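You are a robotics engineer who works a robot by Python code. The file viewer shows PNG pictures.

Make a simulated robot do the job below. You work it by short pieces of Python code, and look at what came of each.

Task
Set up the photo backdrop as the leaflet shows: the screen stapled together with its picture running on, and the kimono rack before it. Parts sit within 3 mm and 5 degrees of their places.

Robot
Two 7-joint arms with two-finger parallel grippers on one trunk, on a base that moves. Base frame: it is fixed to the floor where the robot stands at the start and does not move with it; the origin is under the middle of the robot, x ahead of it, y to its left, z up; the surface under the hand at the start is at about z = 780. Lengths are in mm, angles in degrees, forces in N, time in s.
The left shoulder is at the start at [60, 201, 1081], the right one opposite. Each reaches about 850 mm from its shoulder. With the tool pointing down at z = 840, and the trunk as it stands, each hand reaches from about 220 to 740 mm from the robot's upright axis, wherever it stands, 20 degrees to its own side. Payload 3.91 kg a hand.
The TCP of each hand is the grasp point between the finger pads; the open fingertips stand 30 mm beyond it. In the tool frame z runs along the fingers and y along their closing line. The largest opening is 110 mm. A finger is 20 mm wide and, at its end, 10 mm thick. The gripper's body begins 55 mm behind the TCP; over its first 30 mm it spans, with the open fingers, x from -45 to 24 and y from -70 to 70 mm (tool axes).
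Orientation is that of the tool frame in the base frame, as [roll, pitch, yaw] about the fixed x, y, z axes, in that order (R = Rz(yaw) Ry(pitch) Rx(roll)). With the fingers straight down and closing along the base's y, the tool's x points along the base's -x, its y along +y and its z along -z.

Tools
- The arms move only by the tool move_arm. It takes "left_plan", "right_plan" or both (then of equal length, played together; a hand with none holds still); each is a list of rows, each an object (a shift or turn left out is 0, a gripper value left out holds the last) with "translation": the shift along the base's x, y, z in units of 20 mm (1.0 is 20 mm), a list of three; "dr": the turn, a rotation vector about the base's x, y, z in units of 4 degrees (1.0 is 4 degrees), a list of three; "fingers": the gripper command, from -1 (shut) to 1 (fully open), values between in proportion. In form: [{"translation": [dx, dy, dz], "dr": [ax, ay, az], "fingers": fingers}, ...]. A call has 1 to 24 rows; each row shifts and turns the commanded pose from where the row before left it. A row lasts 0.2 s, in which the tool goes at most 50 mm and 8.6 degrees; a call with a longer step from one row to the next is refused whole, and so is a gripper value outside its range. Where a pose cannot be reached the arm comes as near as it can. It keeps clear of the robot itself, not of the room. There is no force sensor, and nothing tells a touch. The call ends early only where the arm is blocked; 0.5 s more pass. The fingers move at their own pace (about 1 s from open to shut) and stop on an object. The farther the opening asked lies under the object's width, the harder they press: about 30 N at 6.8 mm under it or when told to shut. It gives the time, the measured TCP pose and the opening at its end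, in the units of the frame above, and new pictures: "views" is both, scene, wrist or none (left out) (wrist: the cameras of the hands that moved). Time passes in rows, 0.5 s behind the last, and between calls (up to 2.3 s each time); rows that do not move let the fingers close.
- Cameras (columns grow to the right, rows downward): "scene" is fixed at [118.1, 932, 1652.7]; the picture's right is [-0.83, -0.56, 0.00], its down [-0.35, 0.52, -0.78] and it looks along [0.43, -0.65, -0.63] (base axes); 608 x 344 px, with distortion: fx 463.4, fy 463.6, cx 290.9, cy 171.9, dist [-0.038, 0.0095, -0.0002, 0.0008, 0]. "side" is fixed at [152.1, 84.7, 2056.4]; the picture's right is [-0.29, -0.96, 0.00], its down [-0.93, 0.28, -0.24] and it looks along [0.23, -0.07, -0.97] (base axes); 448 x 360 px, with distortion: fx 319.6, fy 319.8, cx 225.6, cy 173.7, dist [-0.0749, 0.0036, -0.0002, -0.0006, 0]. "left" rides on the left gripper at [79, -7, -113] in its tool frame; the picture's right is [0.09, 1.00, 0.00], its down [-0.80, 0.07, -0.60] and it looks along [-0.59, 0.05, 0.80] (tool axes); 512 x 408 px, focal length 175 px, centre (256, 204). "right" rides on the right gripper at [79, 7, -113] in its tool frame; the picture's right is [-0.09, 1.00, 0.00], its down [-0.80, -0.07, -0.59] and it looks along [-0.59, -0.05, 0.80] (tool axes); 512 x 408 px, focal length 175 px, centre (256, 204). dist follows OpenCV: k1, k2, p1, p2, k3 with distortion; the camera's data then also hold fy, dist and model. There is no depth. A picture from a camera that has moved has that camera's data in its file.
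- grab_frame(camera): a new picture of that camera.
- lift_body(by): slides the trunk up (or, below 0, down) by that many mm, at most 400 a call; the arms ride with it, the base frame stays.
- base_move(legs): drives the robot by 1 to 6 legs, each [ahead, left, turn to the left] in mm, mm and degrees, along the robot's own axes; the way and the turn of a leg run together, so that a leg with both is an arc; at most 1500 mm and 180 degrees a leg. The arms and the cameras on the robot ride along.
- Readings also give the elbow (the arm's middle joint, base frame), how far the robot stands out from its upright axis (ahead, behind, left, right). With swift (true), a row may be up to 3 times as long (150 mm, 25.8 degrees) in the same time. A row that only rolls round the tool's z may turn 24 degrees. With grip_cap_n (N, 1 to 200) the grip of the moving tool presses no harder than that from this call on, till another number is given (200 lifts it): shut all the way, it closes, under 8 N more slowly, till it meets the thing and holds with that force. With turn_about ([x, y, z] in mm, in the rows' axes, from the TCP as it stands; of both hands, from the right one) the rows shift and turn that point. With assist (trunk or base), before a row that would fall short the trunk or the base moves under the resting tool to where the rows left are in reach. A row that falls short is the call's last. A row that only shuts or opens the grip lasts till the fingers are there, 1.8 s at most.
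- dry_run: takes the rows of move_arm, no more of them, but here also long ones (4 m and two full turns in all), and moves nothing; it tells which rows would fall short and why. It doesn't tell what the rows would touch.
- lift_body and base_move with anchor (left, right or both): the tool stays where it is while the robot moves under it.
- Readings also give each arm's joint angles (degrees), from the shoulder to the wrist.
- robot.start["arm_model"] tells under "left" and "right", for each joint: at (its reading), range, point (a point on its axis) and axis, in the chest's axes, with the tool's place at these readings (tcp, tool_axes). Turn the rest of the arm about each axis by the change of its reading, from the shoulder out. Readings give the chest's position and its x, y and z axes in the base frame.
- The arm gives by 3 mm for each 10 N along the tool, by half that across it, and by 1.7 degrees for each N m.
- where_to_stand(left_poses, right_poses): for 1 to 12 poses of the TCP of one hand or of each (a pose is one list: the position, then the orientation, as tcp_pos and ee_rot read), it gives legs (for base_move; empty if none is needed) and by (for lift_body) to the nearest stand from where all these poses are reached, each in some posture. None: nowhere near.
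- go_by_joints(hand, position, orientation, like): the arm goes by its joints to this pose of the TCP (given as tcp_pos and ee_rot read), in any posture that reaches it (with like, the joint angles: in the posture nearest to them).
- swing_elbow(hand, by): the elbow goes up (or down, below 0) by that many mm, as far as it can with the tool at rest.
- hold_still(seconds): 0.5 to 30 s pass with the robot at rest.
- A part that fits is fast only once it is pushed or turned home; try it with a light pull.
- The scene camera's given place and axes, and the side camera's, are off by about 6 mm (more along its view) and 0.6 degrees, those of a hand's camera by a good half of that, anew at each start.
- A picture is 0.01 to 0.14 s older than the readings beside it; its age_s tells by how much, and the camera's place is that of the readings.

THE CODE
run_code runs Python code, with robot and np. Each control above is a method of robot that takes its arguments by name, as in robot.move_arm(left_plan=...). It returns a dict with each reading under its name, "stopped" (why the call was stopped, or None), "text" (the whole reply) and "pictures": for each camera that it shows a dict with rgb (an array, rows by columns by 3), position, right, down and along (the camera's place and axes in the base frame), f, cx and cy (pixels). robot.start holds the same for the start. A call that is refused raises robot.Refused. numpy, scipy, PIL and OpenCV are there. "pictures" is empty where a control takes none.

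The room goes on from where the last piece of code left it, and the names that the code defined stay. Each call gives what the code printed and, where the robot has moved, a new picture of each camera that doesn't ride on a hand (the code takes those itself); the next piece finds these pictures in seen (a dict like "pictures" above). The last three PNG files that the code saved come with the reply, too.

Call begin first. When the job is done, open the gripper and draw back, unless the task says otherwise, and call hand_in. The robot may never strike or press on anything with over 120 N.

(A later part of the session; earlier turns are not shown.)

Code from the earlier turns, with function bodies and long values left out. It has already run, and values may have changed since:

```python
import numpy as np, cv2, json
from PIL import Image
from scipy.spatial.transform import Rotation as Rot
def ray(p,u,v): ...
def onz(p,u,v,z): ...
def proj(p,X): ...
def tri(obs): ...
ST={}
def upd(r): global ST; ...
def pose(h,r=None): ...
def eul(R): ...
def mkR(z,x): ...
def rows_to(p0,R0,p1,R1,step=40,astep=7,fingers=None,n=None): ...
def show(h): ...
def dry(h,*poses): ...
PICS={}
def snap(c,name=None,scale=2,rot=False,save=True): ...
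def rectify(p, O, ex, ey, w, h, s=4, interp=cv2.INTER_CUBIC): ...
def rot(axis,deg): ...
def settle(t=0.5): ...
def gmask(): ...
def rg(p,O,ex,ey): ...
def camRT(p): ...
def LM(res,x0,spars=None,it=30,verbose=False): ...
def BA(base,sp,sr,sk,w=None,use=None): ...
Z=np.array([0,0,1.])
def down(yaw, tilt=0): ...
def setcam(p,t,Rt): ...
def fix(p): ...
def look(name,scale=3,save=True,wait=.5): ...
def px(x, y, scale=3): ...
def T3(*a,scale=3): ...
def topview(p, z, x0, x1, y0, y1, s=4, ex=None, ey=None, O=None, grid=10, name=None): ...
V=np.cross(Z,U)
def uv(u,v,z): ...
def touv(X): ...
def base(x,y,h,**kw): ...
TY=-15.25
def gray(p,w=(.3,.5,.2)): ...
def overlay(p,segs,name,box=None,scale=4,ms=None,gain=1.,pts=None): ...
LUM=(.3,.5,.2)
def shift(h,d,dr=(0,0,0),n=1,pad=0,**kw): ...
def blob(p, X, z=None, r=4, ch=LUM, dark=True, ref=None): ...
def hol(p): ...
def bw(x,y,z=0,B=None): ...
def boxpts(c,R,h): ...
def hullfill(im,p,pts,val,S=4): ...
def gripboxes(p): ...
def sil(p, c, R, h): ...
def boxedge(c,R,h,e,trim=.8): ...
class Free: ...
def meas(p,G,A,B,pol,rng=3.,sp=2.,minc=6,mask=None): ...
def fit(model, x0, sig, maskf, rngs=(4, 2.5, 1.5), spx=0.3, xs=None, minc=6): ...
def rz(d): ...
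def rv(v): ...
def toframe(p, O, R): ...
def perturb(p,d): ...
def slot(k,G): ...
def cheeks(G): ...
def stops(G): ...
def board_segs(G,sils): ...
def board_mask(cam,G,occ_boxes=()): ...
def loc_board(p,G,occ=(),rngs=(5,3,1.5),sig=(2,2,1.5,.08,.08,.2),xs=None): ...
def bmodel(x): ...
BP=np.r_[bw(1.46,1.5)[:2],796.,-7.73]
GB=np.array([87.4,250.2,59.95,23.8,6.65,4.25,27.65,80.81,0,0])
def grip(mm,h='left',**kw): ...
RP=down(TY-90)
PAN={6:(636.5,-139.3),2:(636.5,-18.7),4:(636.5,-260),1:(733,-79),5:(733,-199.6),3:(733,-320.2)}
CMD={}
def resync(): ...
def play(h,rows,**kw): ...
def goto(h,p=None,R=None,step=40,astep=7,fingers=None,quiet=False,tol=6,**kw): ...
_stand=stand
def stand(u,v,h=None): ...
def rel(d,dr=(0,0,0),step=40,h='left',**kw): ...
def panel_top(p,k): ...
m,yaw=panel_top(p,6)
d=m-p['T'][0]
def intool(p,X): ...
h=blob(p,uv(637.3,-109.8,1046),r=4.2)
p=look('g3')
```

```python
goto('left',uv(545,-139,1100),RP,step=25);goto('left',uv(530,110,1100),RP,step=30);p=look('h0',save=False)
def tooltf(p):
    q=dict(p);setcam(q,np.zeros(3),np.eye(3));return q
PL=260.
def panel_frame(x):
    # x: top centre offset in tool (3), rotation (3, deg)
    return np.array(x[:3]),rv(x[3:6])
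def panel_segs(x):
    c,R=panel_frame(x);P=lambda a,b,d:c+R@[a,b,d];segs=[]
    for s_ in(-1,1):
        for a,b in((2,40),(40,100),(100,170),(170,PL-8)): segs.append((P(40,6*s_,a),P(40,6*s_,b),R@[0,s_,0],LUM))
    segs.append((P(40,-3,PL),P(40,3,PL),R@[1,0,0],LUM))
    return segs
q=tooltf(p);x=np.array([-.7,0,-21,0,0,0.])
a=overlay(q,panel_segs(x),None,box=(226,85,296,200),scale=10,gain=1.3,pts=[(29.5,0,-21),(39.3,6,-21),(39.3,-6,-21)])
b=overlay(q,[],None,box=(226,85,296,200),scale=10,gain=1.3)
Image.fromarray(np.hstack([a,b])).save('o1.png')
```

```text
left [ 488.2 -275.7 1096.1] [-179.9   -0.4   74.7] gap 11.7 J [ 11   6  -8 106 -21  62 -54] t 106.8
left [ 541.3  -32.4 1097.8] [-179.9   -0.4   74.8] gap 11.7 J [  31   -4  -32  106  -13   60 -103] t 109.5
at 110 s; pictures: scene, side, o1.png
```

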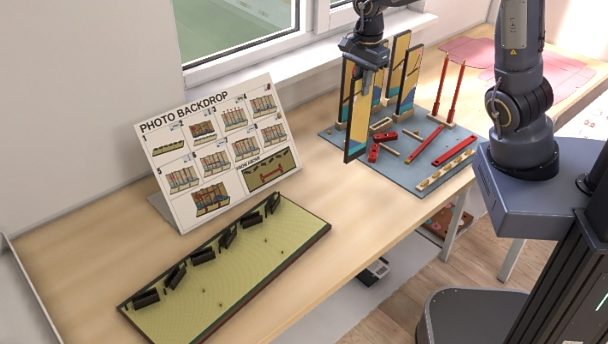

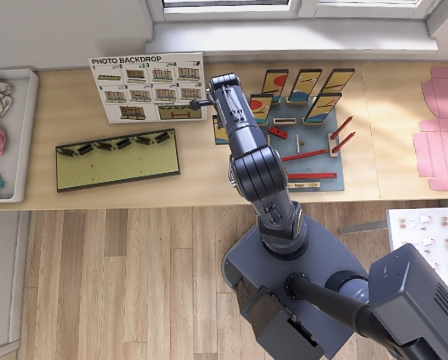

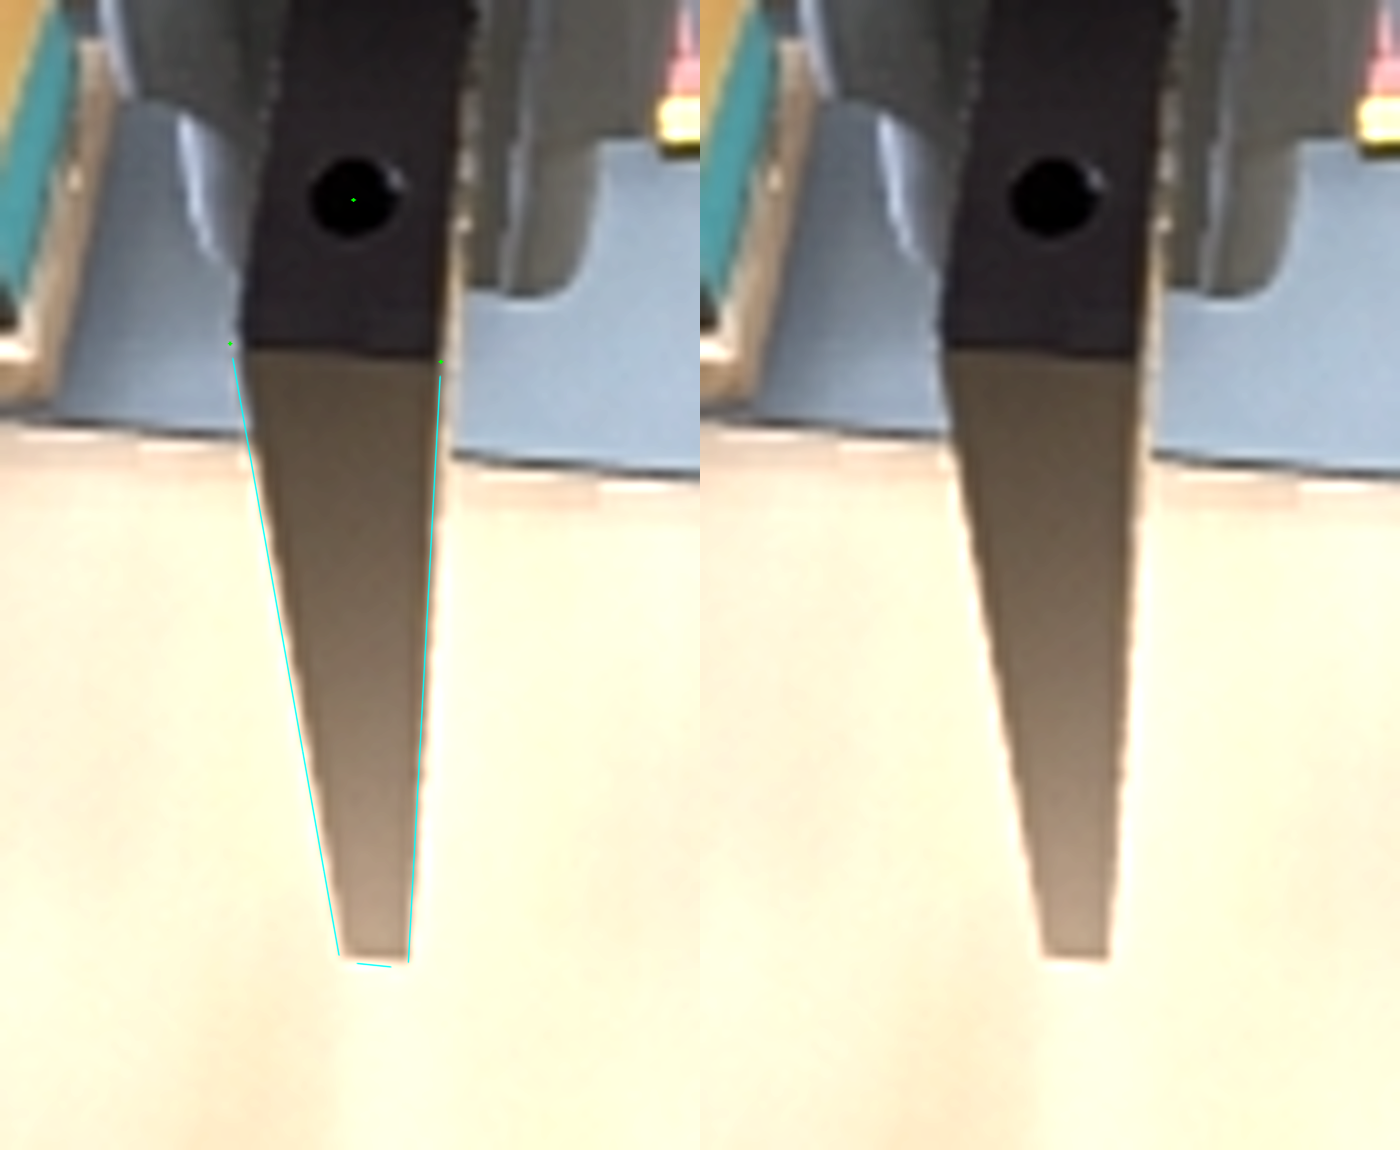

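```python
def held_panel(p,ztop=-21.,name=None):
    q=tooltf(p)
    def segs(x):
        yt,yb,xb_,ht=x;P=lambda f,s_:np.array([39.3+(xb_+.7)*f,yt+(yb-yt)*f+s_*ht,ztop+PL*f]);S=[]
        for s_ in(-1,1):
            for a,b in((.12,.3),(.3,.6),(.6,.93)): S.append((P(a,s_),P(b,s_),(0,s_,0),LUM))
        S.append((P(1,-.6),P(1,.6),(1,0,0),LUM));return S
    x,inf=fit(lambda x:[(q,segs(x))],[0,0,-1,5.8],[.5,5,10,.5],lambda *a:None,(3,2,1.5),spx=.15)
    print('held: ytop %.2f ybot %.2f xbot %.2f halfT %.2f'%tuple(x),inf['rep'])
    if name: overlay(q,segs(x),name,box=(226,85,296,200),scale=6,ms=inf['ms'])
    return x
hx=held_panel(p,name='o1')
goto('left',uv(560,20,1100),RP,step=30) if False else None
stand(-50,230,-45)
```

```text
held: ytop -0.33 ybot -0.58 xbot -1.56 halfT 5.99 [(0, 0, 8, -0.02), (0, 1, 7, -0.04), (0, 2, 4, -0.16), (0, 3, 8, 0.02), (0, 4, 7, -0.04), (0, 5, 4, -0.08), (0, 6, 2, 0.02)]
stand [-48.96 234.79] -45.9 tcp [ 459.11  478.98 1097.7 ]
at 113 s; pictures: scene, side, o1.png
```

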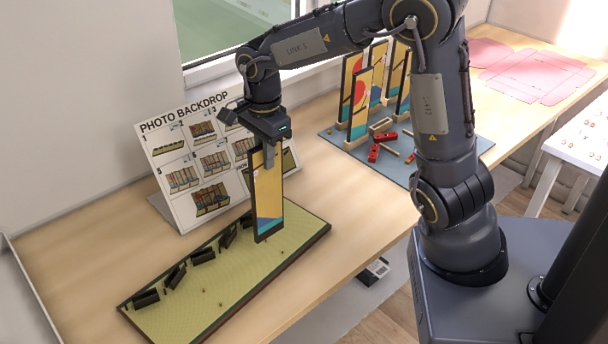

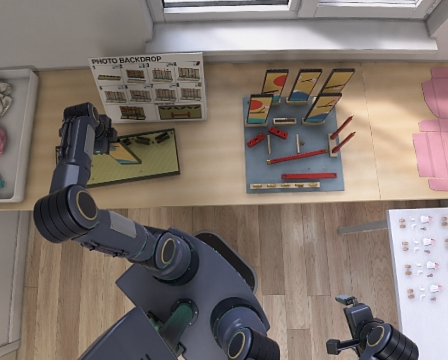

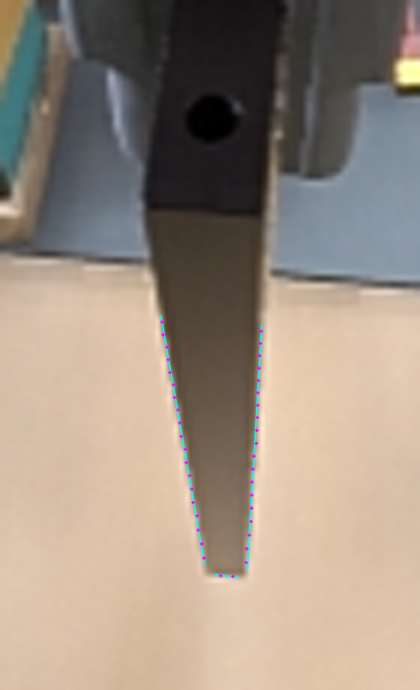

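```python
placed=[]
def placed_boxes():
    out=[]
    for k in placed:
        c,R=slot(k,GB);out.append(boxpts(c+Z*130,R,[7,41,131]))
    return out
def slotR(k):
    c,R=slot(k,GB);return mkR(-Z,R[:,1])
RB=lambda:rz(BP[3])
def panel_err(k,b,name=None,rngs=(4,2,1.5)):
    p=look('pp',save=False)
    occ=lambda cam:placed_boxes()+[boxpts(cam['T'][0]+cam['T'][1]@[0,0,109],cam['T'][1],[42,7.5,131])]
    q,inf=loc_board(p,GB,occ,rngs)
    t,R=q['T'];c,Rs=slot(k,GB);X=t+R@b
    e=Rs.T@(X-c);er=Rs.T@Rot.from_matrix(R@slotR(k).T).as_rotvec(degrees=True)
    print('foot (across,along,z)',e,'rot',er,'| corr',inf['x'],'n',inf['n'],'mad %.2f'%inf['mad'])
    if name: overlay(q,inf['segs'],name,box=(156,0,356,200),scale=5,ms=inf['ms'],gain=1.4)
    return e,er,q,inf
def to_slot(k,b,off):
    c,Rs=slot(k,GB);R=RB()@slotR(k);X=bw(*(c+Rs@np.array(off,float)))
    return X-R@b,R
PB=np.array([hx[2],hx[1],239.])
goto('left',*to_slot(6,PB,(0,0,65)),step=30)
goto('left',*to_slot(6,PB,(0,0,34)),step=15)
e,er,q,inf=panel_err(6,PB,'o1');print(inf['sd'])
```

```text
left [ 658.3  208.9 1099. ] [179.9   0.3 102.4] gap 11.6 J [ 23  14 -26  86  -8  66 -62] t 114.8
left [ 656.6  208.3 1067.9] [179.9   0.3 102.4] gap 11.6 J [ 25  17 -26  89  -6  61 -63] t 115.7
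foot (across,along,z) [ 1.35 -0.32 33.63] rot [-0.19 -0.12  0.17] | corr [ 0.3  -0.61 -0.43 -0.01  0.06 -0.01] n 254 mad 0.09
[0.49 0.5  0.21 0.07 0.07 0.04]
at 116 s; pictures: scene, side, o1.png
```

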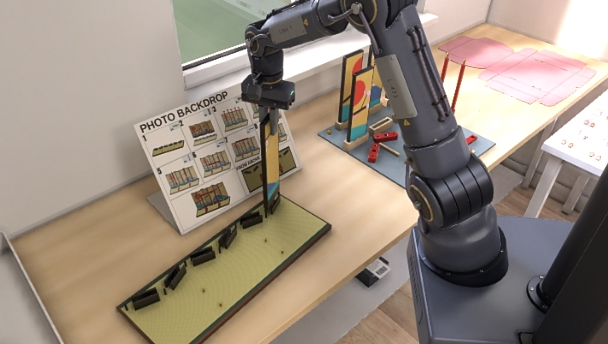

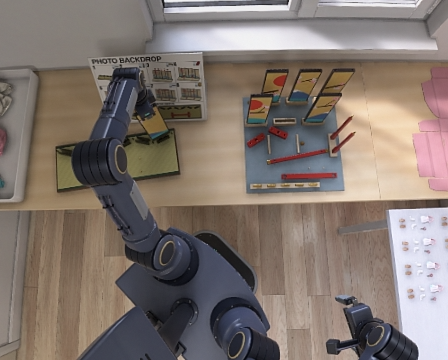

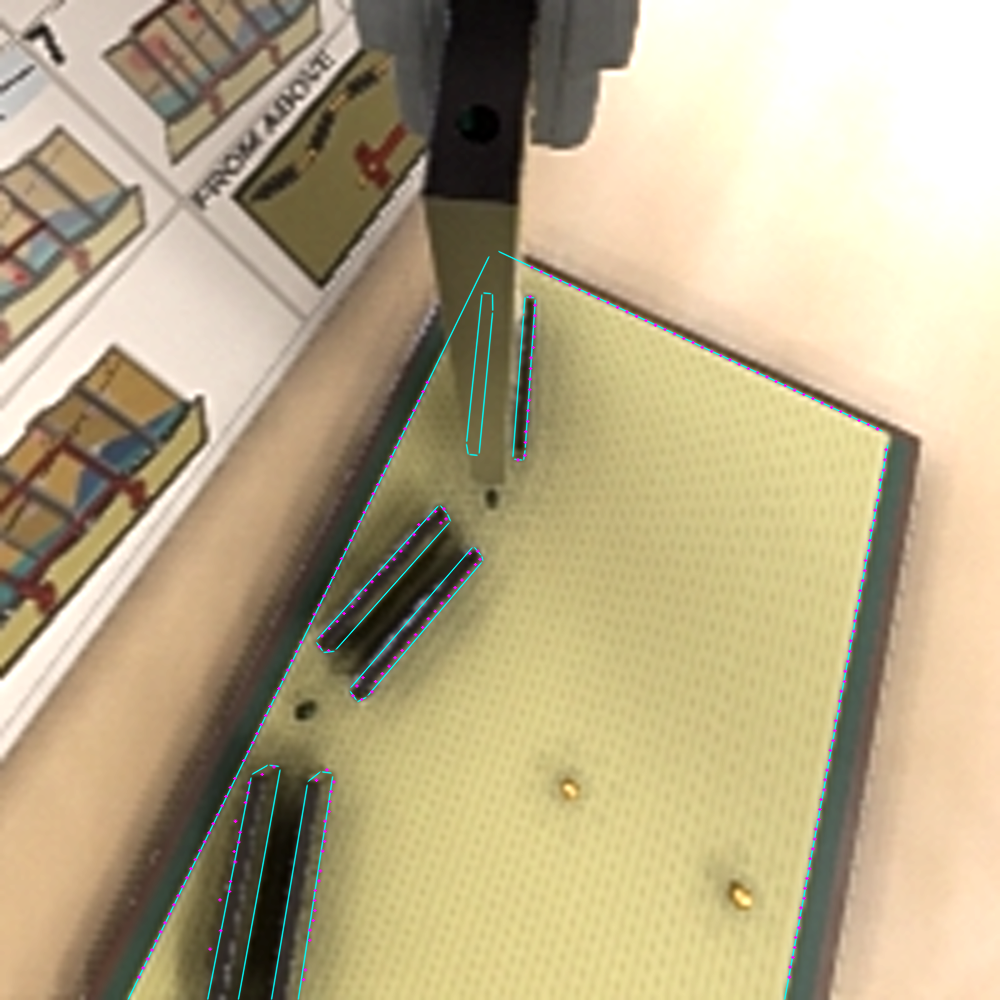

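```python
def slot_move(k,d,step=5):
    c,Rs=slot(k,GB);rel(RB()@Rs@np.array(d,float),step=step)
def align_panel(k,b,e,z=26.5,tol=(.3,.5),n=8,tgt=(0,0)):
    for i in range(n):
        d=np.array([tgt[0]-e[0],tgt[1]-e[1],z-e[2]])
        if abs(d[0])<tol[0] and abs(d[1])<tol[1] and abs(d[2])<1: return e,True
        if i>0: d*=.8
        slot_move(k,d);e,er,q,inf=panel_err(k,b,rngs=(3,1.5))
    return e,False
e,ok=align_panel(6,PB,e);print(ok)
if ok:
    slot_move(6,[0,0,21-e[2]],step=2.5);e,er,q,inf=panel_err(6,PB,'o1')
```

```text
foot (across,along,z) [-0.18  0.55 26.82] rot [-0.21 -0.11  0.16] | corr [ 1.24 -0.05  0.32  0.01  0.02 -0.02] n 244 mad 0.09
foot (across,along,z) [-0.13  0.57 26.8 ] rot [-0.22 -0.12  0.17] | corr [ 1.14 -0.03  0.25  0.01  0.01 -0.01] n 241 mad 0.08
foot (across,along,z) [ 0.43 -0.12 26.88] rot [-0.24 -0.1   0.17] | corr [ 0.67 -0.56  0.38  0.    0.05 -0.02] n 247 mad 0.09
foot (across,along,z) [-0.36  0.52 26.72] rot [-0.27 -0.06  0.16] | corr [ 0.36 -0.07 -0.16  0.02  0.04 -0.05] n 240 mad 0.09
foot (across,along,z) [-0.04 -0.27 25.7 ] rot [-0.21 -0.    0.15] | corr [ 1.06 -0.63  0.23 -0.    0.02 -0.05] n 240 mad 0.09
True
foot (across,along,z) [-0.12 -0.32 21.05] rot [-0.21 -0.06  0.15] | corr [ 0.43 -0.18  0.29  0.03  0.05  0.  ] n 247 mad 0.08
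at 123 s; pictures: scene, side, o1.png
```

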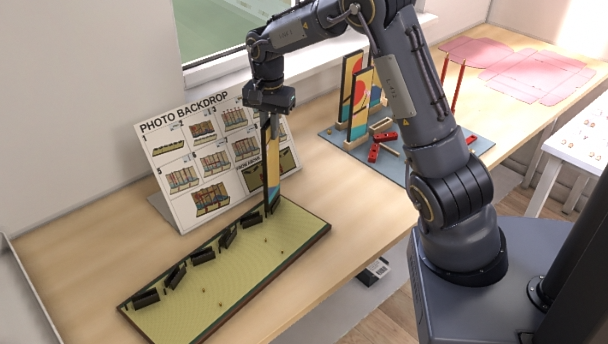

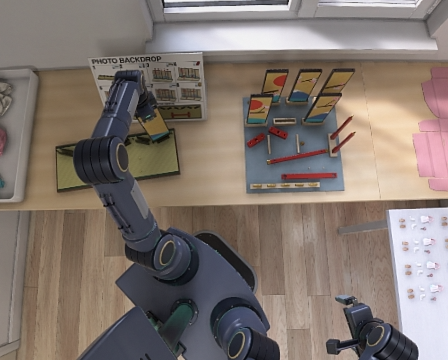

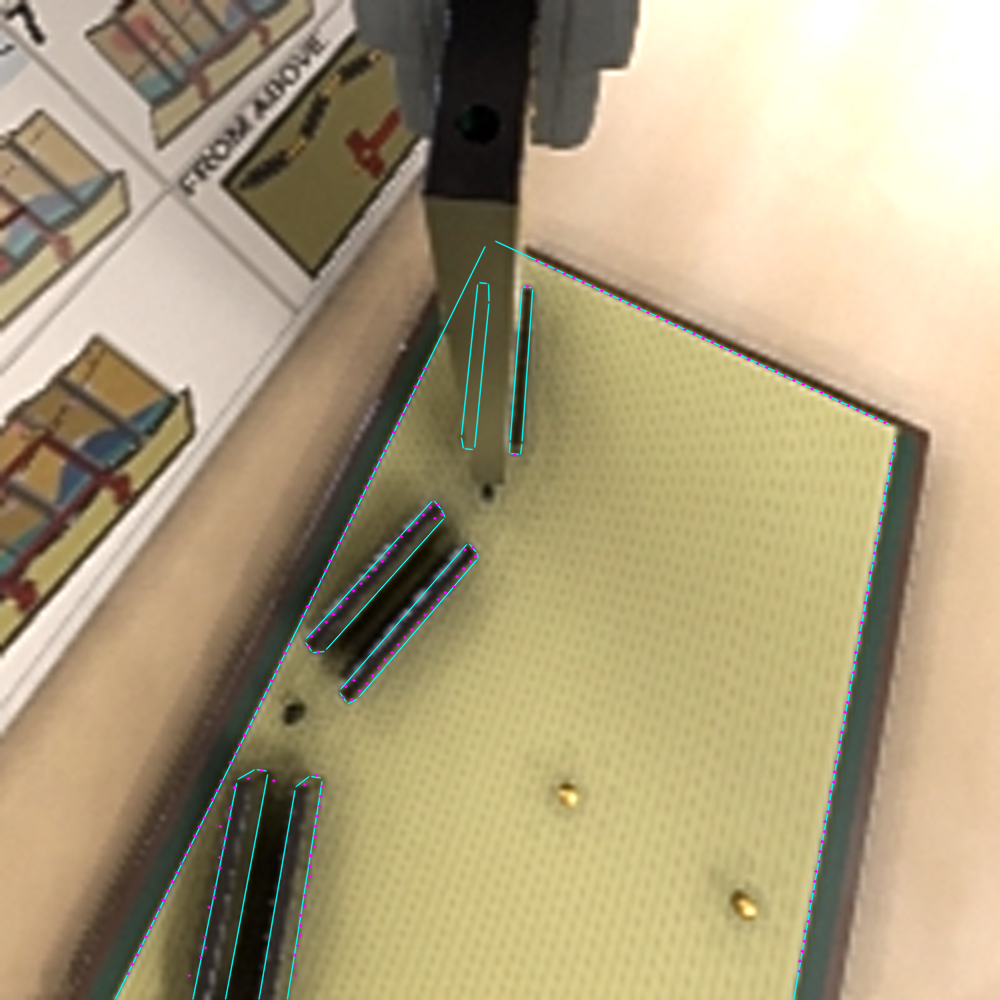

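```python
def hole_in_hand():
    q=tooltf(PICS['pp']);return blob(q,[29.5,0,-21],r=4.2)
print(hole_in_hand())
for dz in(-6,-6,-5,-3,-2,-2):
    slot_move(6,[0,0,dz],step=3);e,er,q,inf=panel_err(6,PB,rngs=(3,1.5));print(dz,hole_in_hand())
```

```text
[ 32.77  -0.95 -21.  ]
foot (across,along,z) [-0.31 -0.33 15.07] rot [-0.26 -0.05  0.15] | corr [ 0.59 -0.02 -0.15  0.02  0.05 -0.09] n 243 mad 0.09
-6 [ 32.77  -0.96 -21.  ]
foot (across,along,z) [ 0.18 -0.27  9.22] rot [-0.23  0.03  0.14] | corr [ 0.39 -1.13 -0.33 -0.    0.06 -0.06] n 253 mad 0.09
-6 [ 32.74  -1.   -21.  ]
foot (across,along,z) [ 0.24 -0.25  5.04] rot [-0.29 -0.02  0.16] | corr [-0.49 -0.6  -0.09  0.02  0.07 -0.09] n 250 mad 0.09
-5 [ 32.75  -0.99 -21.  ]
foot (across,along,z) [ 0.25 -0.2   4.78] rot [-0.16  0.02  0.14] | corr [ 0.63 -0.43  0.11  0.02  0.04 -0.02] n 250 mad 0.09
-3 [ 32.72  -0.98 -21.  ]
time: 127.8
left_tcp_pos: [656.0, 207.7, 1040.3]
left_ee_rot: [179.8, 0.0, 102.4]
left_finger_gap: 11.6
left_joint angles: [26.2, 19.7, -25.6, 90.4, -5.5, 56.4, -63.6]
left_elbow: [402.1, 271.1, 1418.7]
right_tcp_pos: [-112.4, -158.9, 1232.4]
right_ee_rot: [-180.0, 0.4, 89.0]
right_finger_gap: 110.1
right_joint angles: [-11.9, -14.6, -6.9, 106.2, -22.0, 89.9, 35.6]
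right_elbow: [-287.1, 99.6, 1432.9]
left joints allow a turn about the tool's z of: [120.0, -280.0]
trunk travel left (down, up): [-579.0, 11.0]
robot x, y, heading: [14.5, 239.2, -61.1]
stands out: [395.0, 287.0, 608.0, 395.0]
chest position: [12.8, 239.4, 1134.3]
chest axes: [[0.4845, -0.8748, -0.0006], [0.8748, 0.4845, 0.0005], [-0.0001, -0.0008, 1.0]]
Traceback (most recent call last):
  File "code31", line 6, in <module>
    slot_move(6,[0,0,dz],step=3);e,er,q,inf=panel_err(6,PB,rngs=(3,1.5));print(dz,hole_in_hand())
    ~~~~~~~~~^^^^^^^^^^^^^^^^^^^
  File "code30", line 3, in slot_move
    c,Rs=slot(k,GB);rel(RB()@Rs@np.array(d,float),step=step)
                    ~~~^^^^^^^^^^^^^^^^^^^^^^^^^^^^^^^^^^^^^
  File "code25", line 30, in rel
    p,R=CMD[h];return goto(h,p+np.array(d,float),rv(dr)@R,step=step,quiet=True,**kw)
                      ~~~~^^^^^^^^^^^^^^^^^^^^^^^^^^^^^^^^^^^^^^^^^^^^^^^^^^^^^^^^^^
  File "code25", line 23, in goto
    print(r['text']);raise RuntimeError('off pose')
                     ^^^^^^^^^^^^^^^^^^^^^^^^^^^^^^
RuntimeError: off pose
at 128 s; pictures: scene, side
```

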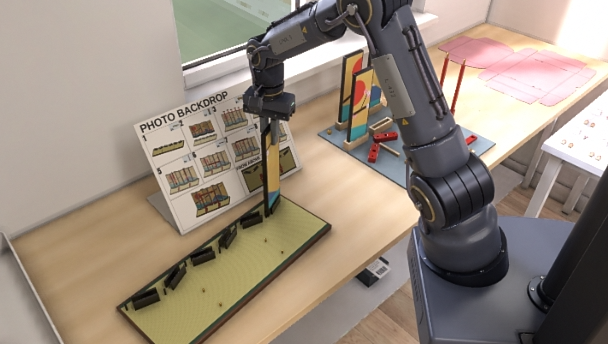

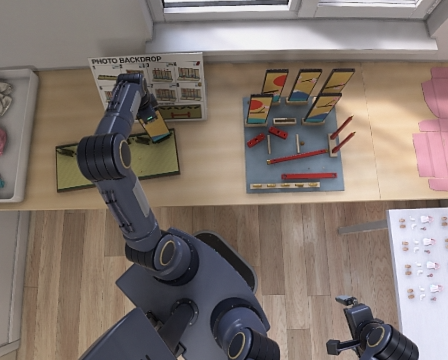

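```python
e,er,q,inf=panel_err(6,PB,rngs=(3,1.5));print(CMD['left'][0]-pose('left')[0])
slot_move(6,[0,0,4.5],step=3);e,er,q,inf=panel_err(6,PB,rngs=(3,1.5))
X,er_=T3(('m2',617,351),('g0',520,731),('g3',523,723),('g1',464,768));print('mat corner',touv(X),er_)
X,er_=T3(('g0',1088,194),('g3',1088,193),('g1',1134,146));print('mat corner',touv(X),er_)
p=PICS['m1']
im=rectify(p,uv(630.5,40,1060),-V,-Z,360,300,3.5);Image.fromarray(im).save('o1.png')
```

```text
foot (across,along,z) [ 0.22 -0.21  4.65] rot [ 0.   -0.15  0.12] | corr [ 0.68 -0.59 -0.11 -0.    0.04  0.03] n 252 mad 0.09
[-0.94 -1.93 -6.11]
foot (across,along,z) [ 0.16 -0.2   4.72] rot [-0.03 -0.16  0.12] | corr [ 0.71  0.04  0.34  0.01  0.05 -0.04] n 249 mad 0.08
mat corner [764.36  33.6  772.38] [0.97, 1.0, 0.5, 0.87]
mat corner [ 345.98 -366.15  790.75] [0.64, 0.23, 0.87]
at 130 s; pictures: scene, side, o1.png
```

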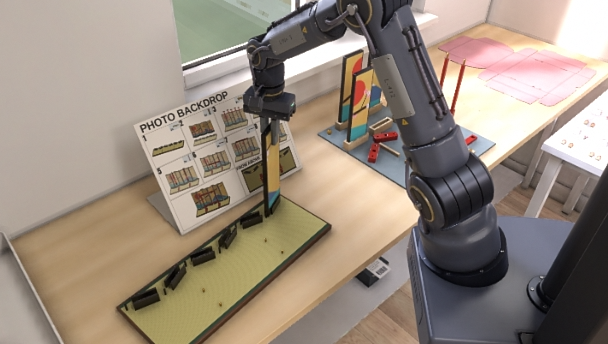

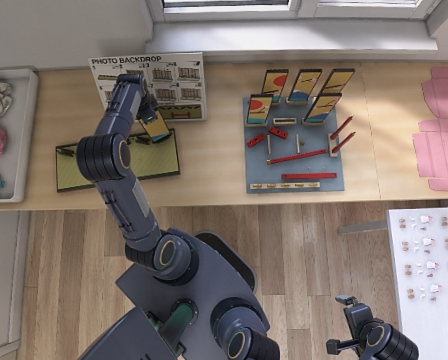

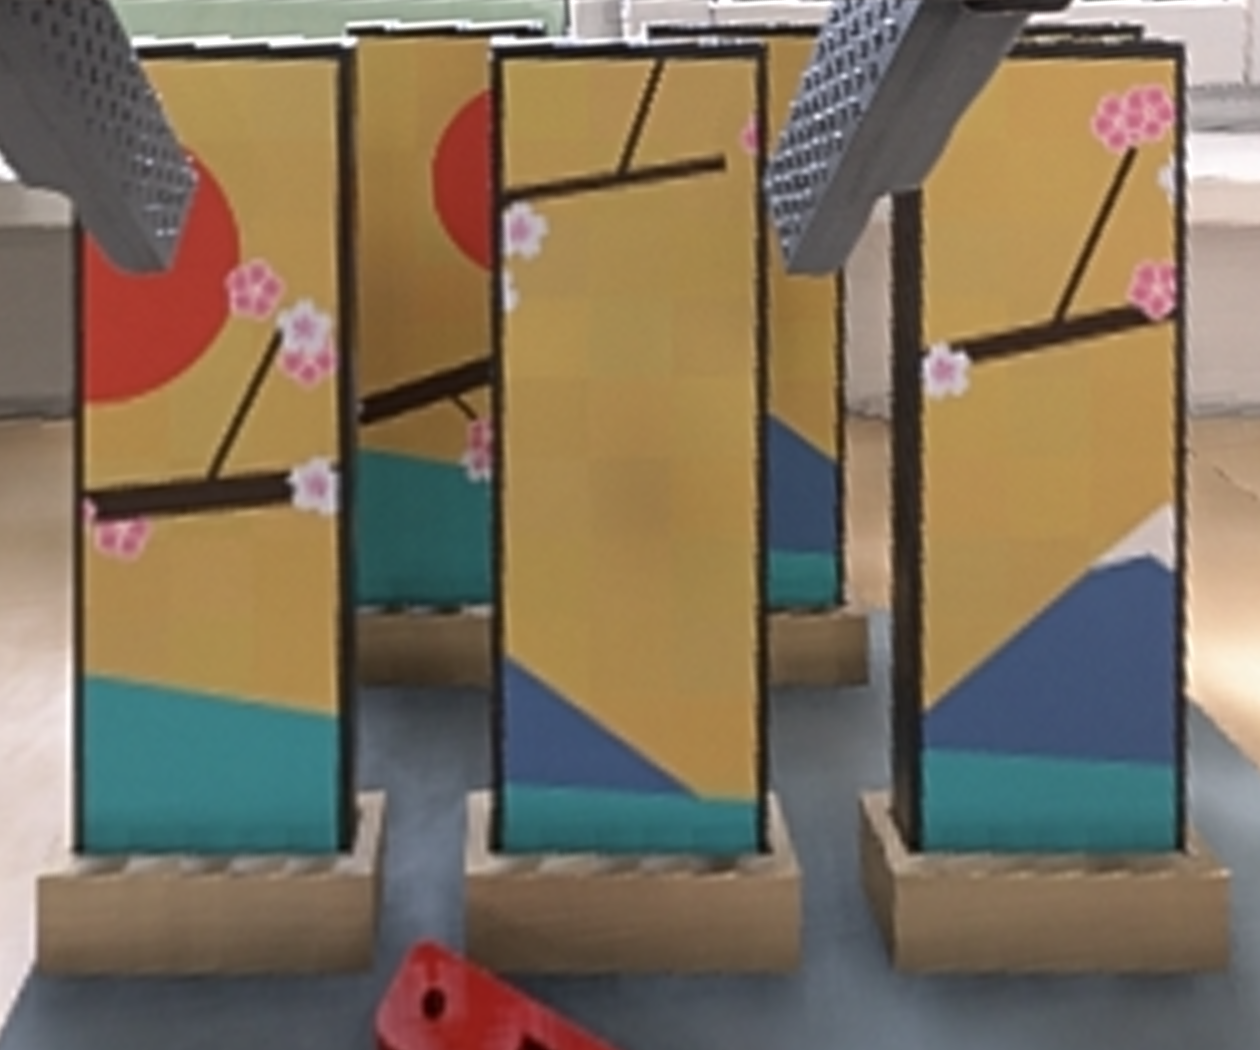

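```python
slot_move(6,[0,0,1],step=3)
grip(40);e,er,q,inf=panel_err(6,PB,rngs=(3,1.5));placed=[6]
rel([0,0,75],step=25)
goto('left',bw(-70,-130,310),down(-8,0),fingers=1)
goto('left',bw(-35,-170,70),down(-8,30));p=look('s1')
q,inf=loc_board(p,GB,placed_boxes());print(inf['x'],inf['mad'])
c,Rs=slot(6,GB)
im=rectify(q,c-Rs[:,0]*6+Rs[:,1]*60+Z*70,-Rs[:,1],-Z,120,90,10).copy()
for z in(0,5,24): cv2.line(im,(0,(70-z)*10),(1200,(70-z)*10),(0,255,255),1)
Image.fromarray(np.clip(im*1.6,0,255).astype(np.uint8)).save('o1.png')
```

```text
gap 39.8
foot (across,along,z) [-0.27  0.13  4.12] rot [-0.22 -0.05  0.1 ] | corr [ 1.16 -0.18  0.13  0.02  0.03 -0.05] n 252 mad 0.09
left [ 537.   295.9 1104.8] [179.8   0.1 171.8] gap 109.8 J [ 22 -10 -28 112 -20  62   9] t 135.5
left [566.  252.1 862.6] [179.9  29.8 172. ] gap 109.8 J [ 29  39 -35 132 -15 -34  17] t 137.5
[ 0.02  0.42  0.36  0.02 -0.   -0.02] 0.09787080804292003
at 138 s; pictures: scene, side, s1.png, o1.png
```

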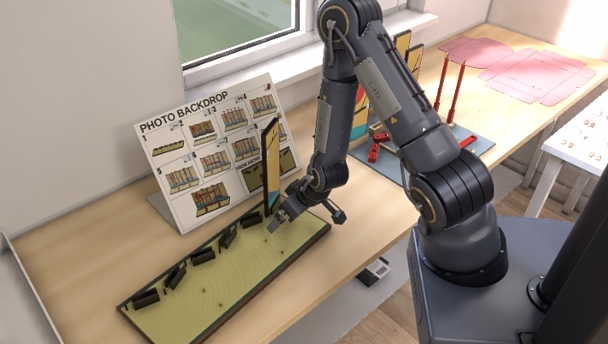

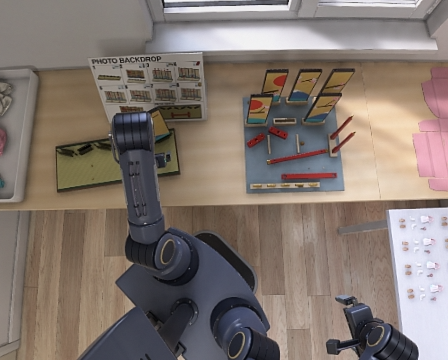

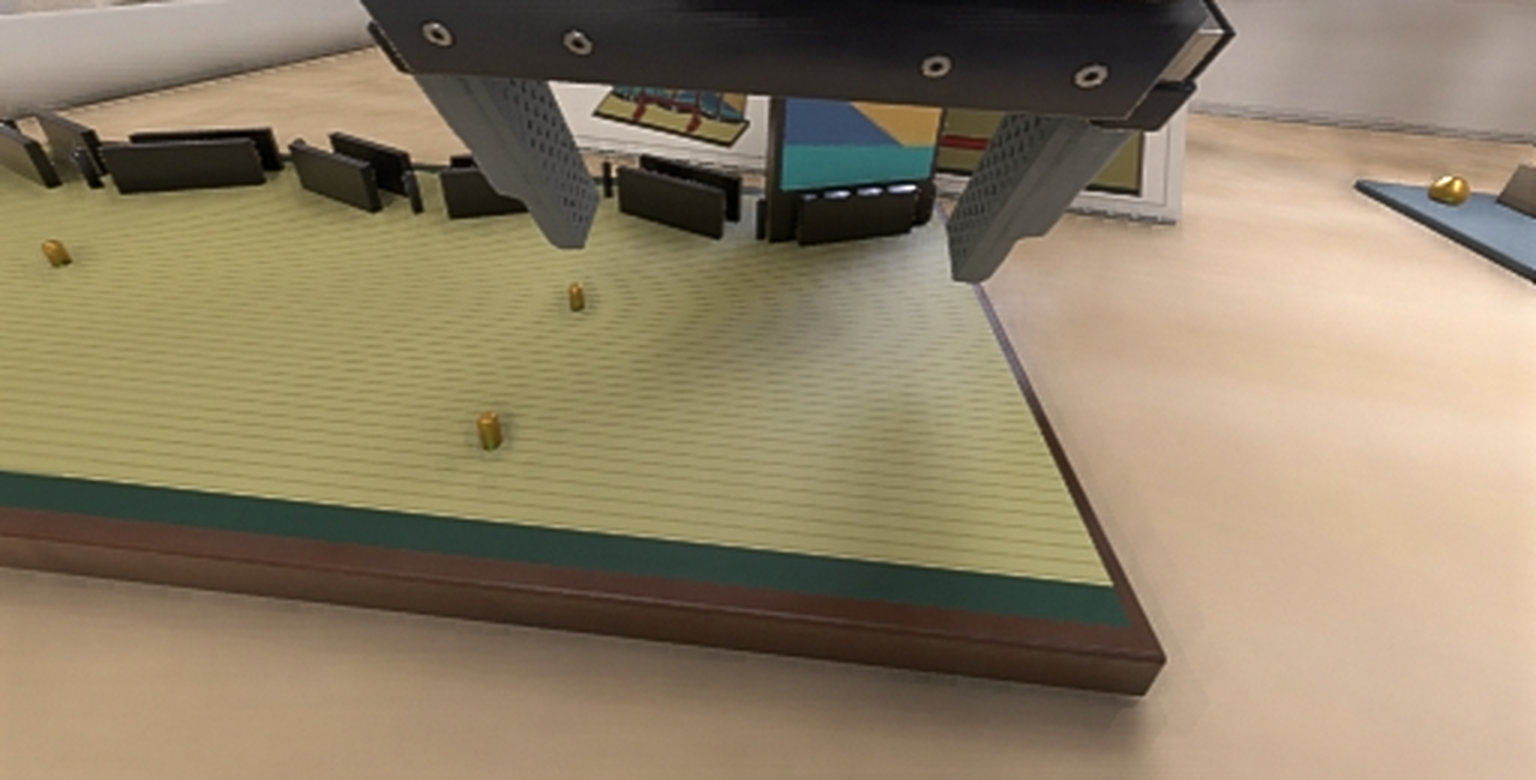

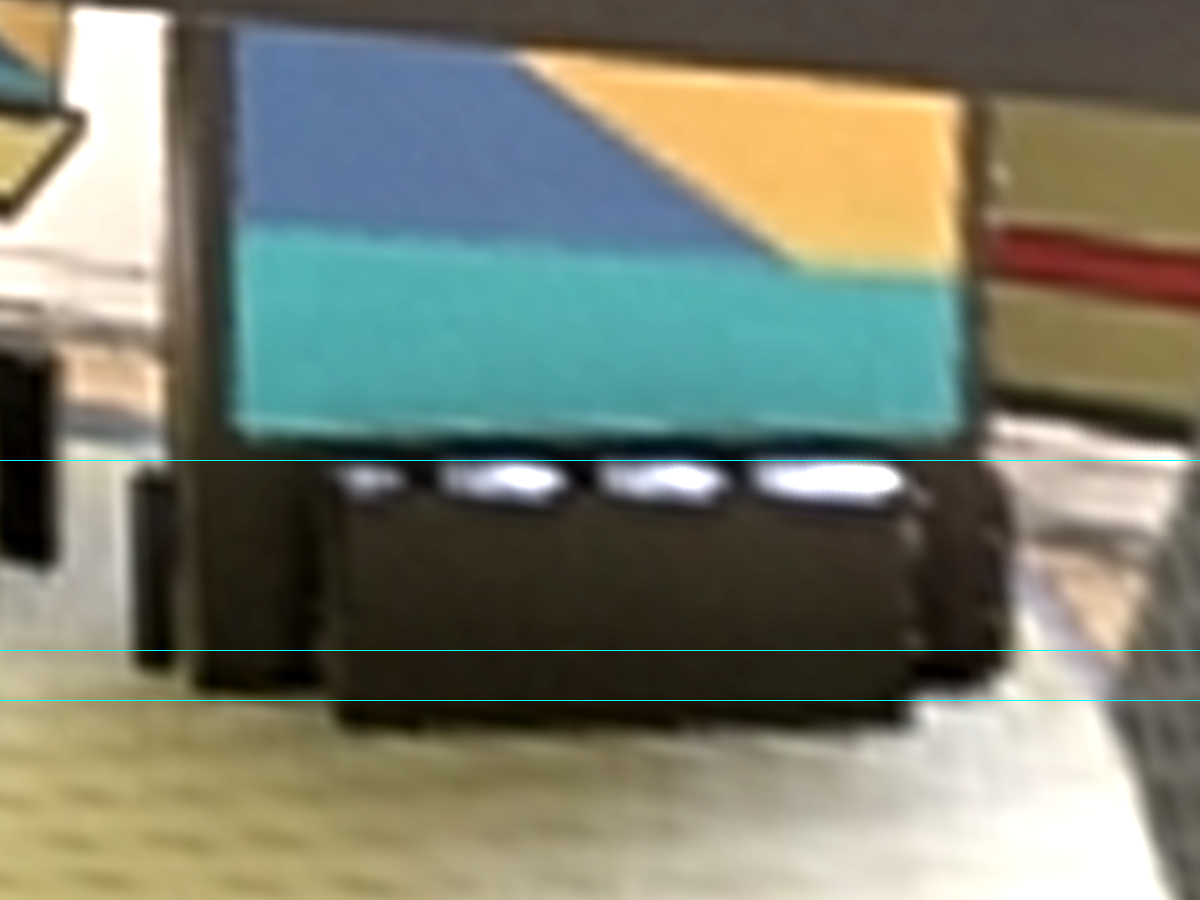

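```python
PL=264.7
def placed_boxes():
    out=[]
    for k in placed:
        c,R=slot(k,GB);out.append(boxpts(c+Z*132,R,[7,41,133.5]))
    return out
def pick_panel(k,exitpath):
    goto('left',uv(*PAN[k],1095),RP,fingers=40/55-1,quiet=True);p=look('g0',save=False)
    m,yaw=panel_top(p,k)
    assert np.linalg.norm((m-uv(*PAN[k],1046)))<4 and abs(yaw-(TY-90))<1.5
    d=m-p['T'][0];d[2]=1025.5-p['T'][0][2]
    rel([d[0],d[1],0]);rel([0,0,d[2]],step=20);p=look('g1',save=False)
    h=intool(p,blob(p,m+V*30.2,r=4.2));print('near hole',h)
    assert abs(h[0]-30.2)<2.5 and abs(h[1])<2.5
    if abs(h[1])>.9:
        rel(p['T'][1]@[0,h[1],0]);p=look('g1',save=False);h=intool(p,blob(p,m+V*30.2,r=4.2));print('near hole',h)
    grip(0);assert 10.5<ST['left_finger_gap']<12.5
    rel([0,0,35],step=10);rel([0,0,40],step=25)
    for u_,v_ in exitpath+[(530,110)]: goto('left',uv(u_,v_,1101),RP,step=25,quiet=True)
    p=look('h0',save=False);hx=held_panel(p,h[2],'held')
    return np.array([hx[2],hx[1],h[2]+PL])
goto('left',bw(-70,-130,310),down(-8,0))
goto('left',uv(500,400,1130),RP,fingers=40/55-1)
stand(15,-140,-45)
PB=pick_panel(5,[(685,-199),(685,-140),(545,-140)]);print(PB)
```

```text
left [ 535.8  295.4 1106.9] [179.8  -0.3 171.8] gap 109.8 J [ 20 -10 -30 112 -20  63  10] t 140.0
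left [ 588.5  256.3 1128.8] [-180.    -0.2   74.6] gap 40.2 J [ 11  -1 -36  99 -16  68 -87] t 143.2
stand [  13.17 -142.24] -45.8 tcp [ 567.     30.26 1130.1 ]
panel 5 [ 732.87 -198.68 1046.  ] sep 60.67 yaw -105.2 tcp [ 732.18 -201.11 1094.35] [-179.94   -0.17   75.11]
near hole [ 27.97  -0.37 -19.79]
gap 11.9
held: ytop -0.59 ybot -0.33 xbot -2.95 halfT 5.87 [(0, 0, 8, -0.02), (0, 1, 7, 0.04), (0, 2, 4, -0.09), (0, 3, 8, -0.04), (0, 4, 7, 0.04), (0, 5, 4, -0.02), (0, 6, 1, -0.01)]
[ -2.95  -0.33 244.91]
at 161 s; pictures: scene, side, held.png
```

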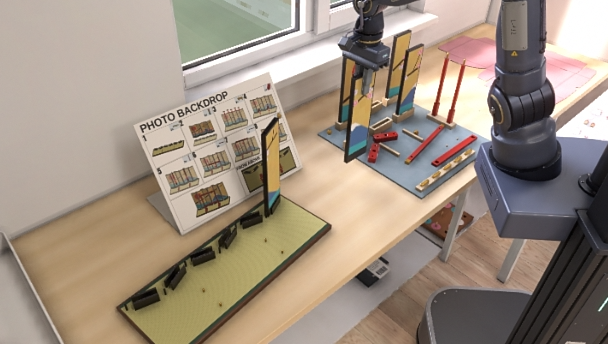

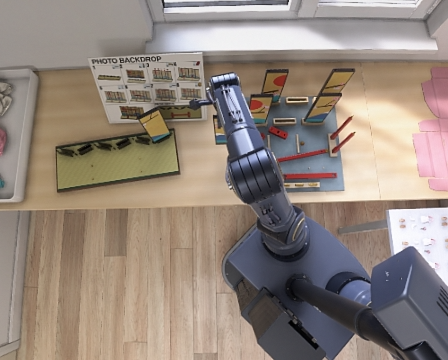

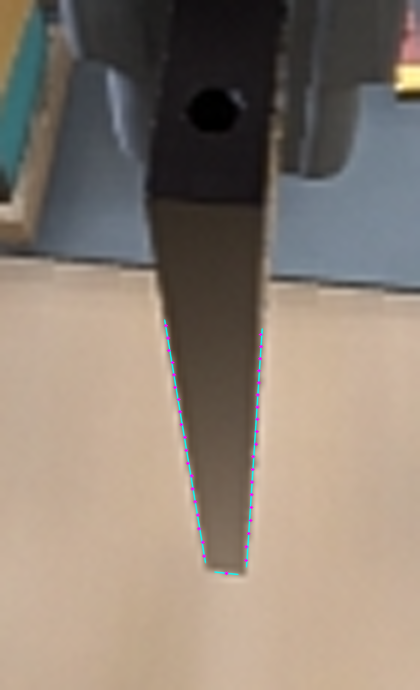

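```python
def approach_panel(k,PB):
    goto('left',*to_slot(k,PB,(-70,25,60)),step=30,quiet=True)
    goto('left',*to_slot(k,PB,(0,15,55)),step=25,quiet=True)
    goto('left',*to_slot(k,PB,(0,6,33)),step=15,quiet=True)
    e,er,q,inf=panel_err(k,PB,'o1')
    assert inf['mad']<.2 and abs(e[0])<5 and abs(e[1]-6)<5
    if np.abs(er).max()>.3:
        c,Rs=slot(k,GB);dr=-RB()@Rs@er;p_,R_=CMD['left'];R2=rv(dr)@R_
        goto('left',p_+R_@PB-R2@PB,R2,quiet=True);e,er,q,inf=panel_err(k,PB)
    return e
def insert_panel(k,PB,e):
    e,ok=align_panel(k,PB,e,tol=(.3,.5),n=10,tgt=(0,.1))
    assert ok
    slot_move(k,[0,0,20.5-e[2]],step=2.5);e,er,q,inf=panel_err(k,PB,rngs=(3,1.5))
    assert e[2]<22,'caught on the cheeks'
    slot_move(k,[0,0,-9],step=3);e,er,q,inf=panel_err(k,PB,rngs=(3,1.5));assert e[2]<13.5
    slot_move(k,[0,0,2-e[2]],step=3);e,er,q,inf=panel_err(k,PB,rngs=(3,1.5));assert e[2]<4
    c,Rs=slot(k,GB);dz=-e[2]-4.5
    rel([0,0,dz],step=2,tol=9);e,er,q,inf=panel_err(k,PB,rngs=(3,1.5));assert abs(e[2])<1.5
    rel([0,0,4],step=2,tol=9);e,er,q,inf=panel_err(k,PB,'o2',rngs=(3,1.5))
    grip(40);placed.append(k);rel([0,0,80],step=25)
stand(-50,230,-45)
e=approach_panel(5,PB)
```

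```text
stand [-50.47 235.  ] -45.0 tcp [ 459.12  489.97 1100.3 ]
foot (across,along,z) [ 2.09  4.65 33.28] rot [-0.24 -0.08  0.13] | corr [-0.6  -0.58 -0.29 -0.01 -0.02  0.02] n 252 mad 0.05
at 167 s; pictures: scene, side, o1.png
```

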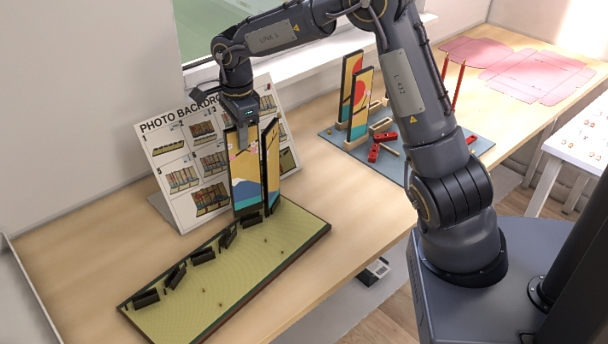

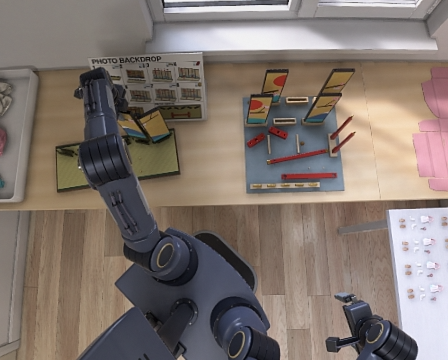

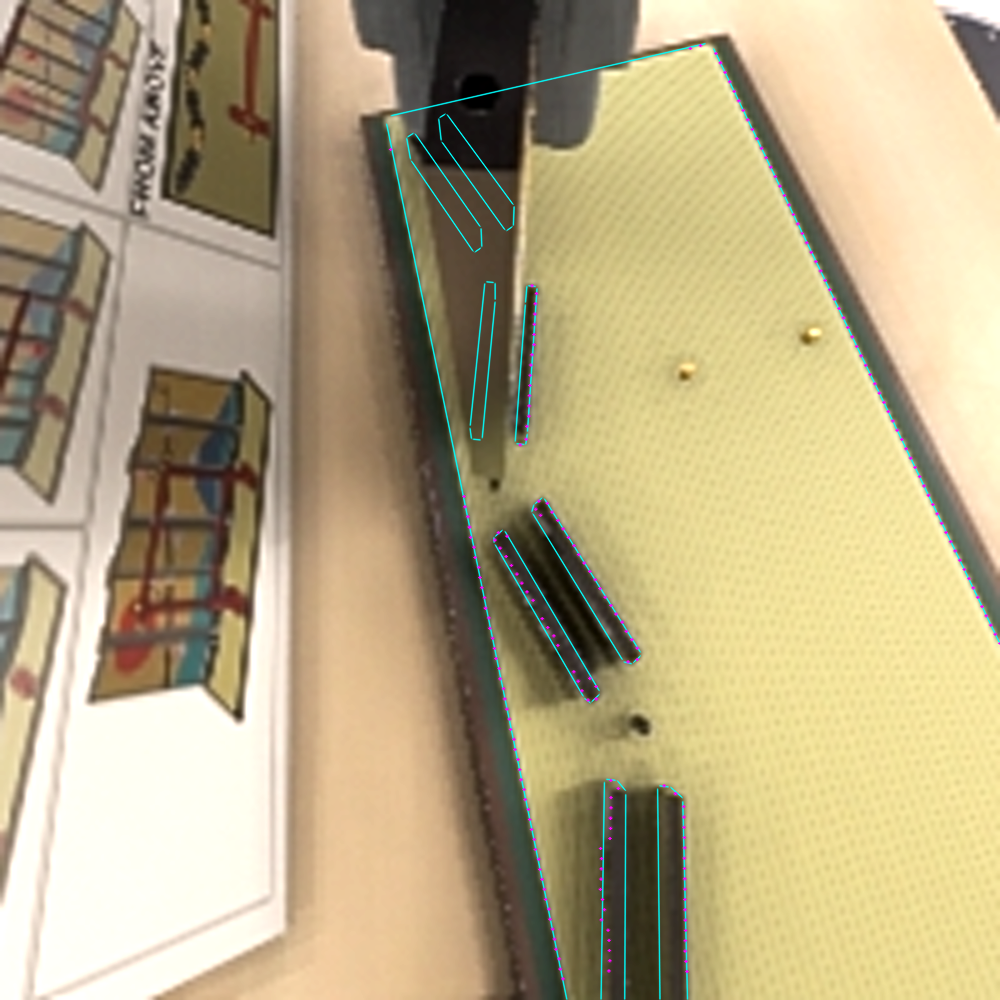

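```python
insert_panel(5,PB,e)
```

```text
foot (across,along,z) [ 0.13 -0.91 26.7 ] rot [-0.23 -0.15  0.13] | corr [-0.75 -0.45 -0.39 -0.    0.01 -0.08] n 246 mad 0.06
foot (across,along,z) [-0.79  0.32 25.21] rot [-0.17 -0.03  0.1 ] | corr [-0.76 -0.56  0.64 -0.02 -0.    0.02] n 249 mad 0.05
foot (across,along,z) [ 0.04 -0.   26.48] rot [-0.24 -0.1   0.13] | corr [ 0.01 -0.5  -0.45  0.01 -0.01 -0.06] n 243 mad 0.06
foot (across,along,z) [-0.28  0.03 20.03] rot [-0.26 -0.06  0.13] | corr [-0.54 -0.57 -0.1   0.01 -0.    0.  ] n 251 mad 0.05
foot (across,along,z) [-0.59 -0.14 11.54] rot [-0.32 -0.1   0.05] | corr [-0.39 -0.18  0.17  0.02 -0.02 -0.06] n 254 mad 0.05
foot (across,along,z) [-0.69  0.79  1.96] rot [-0.07 -0.08  0.05] | corr [-0.56 -0.9  -0.56  0.   -0.02  0.05] n 257 mad 0.04
foot (across,along,z) [-0.59  0.76 -3.67] rot [ 0.15 -0.04  0.08] | corr [-0.82 -0.73  0.45  0.01  0.02 -0.06] n 248 mad 0.04
Traceback (most recent call last):
  File "code36", line 1, in <module>
    insert_panel(5,PB,e)
    ~~~~~~~~~~~~^^^^^^^^
  File "code35", line 20, in insert_panel
    rel([0,0,dz],step=2,tol=9);e,er,q,inf=panel_err(k,PB,rngs=(3,1.5));assert abs(e[2])<1.5
                                                                              ^^^^^^^^^^^^^
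AssertionError
at 178 s; pictures: scene, side
```

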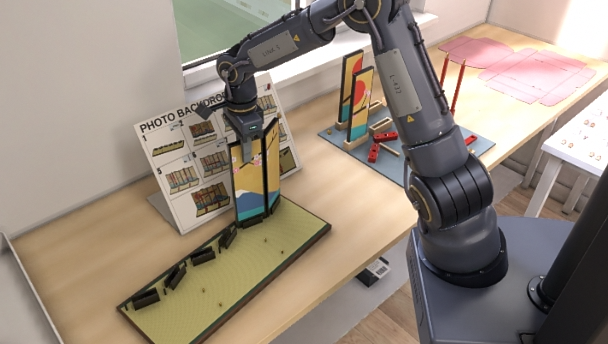

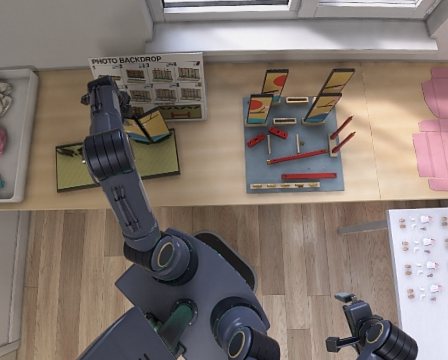

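```python
print(CMD['left'][0]-pose('left')[0])
a=overlay(tooltf(PICS['h0']),[],None,box=(216,85,306,225),scale=7,gain=1.8)
b=overlay(tooltf(PICS['pp']),[],None,box=(216,85,306,225),scale=7,gain=1.8)
Image.fromarray(np.hstack([a,b])).save('o1.png')
for n in('h0','pp'): print(blob(tooltf(PICS[n]),[28,0,-19.8],r=4.2))
```

```text
[-1.49  0.74 -0.08]
[ 27.87   0.16 -19.8 ]
[ 28.    -0.15 -19.8 ]
at 178 s; pictures: o1.png
```

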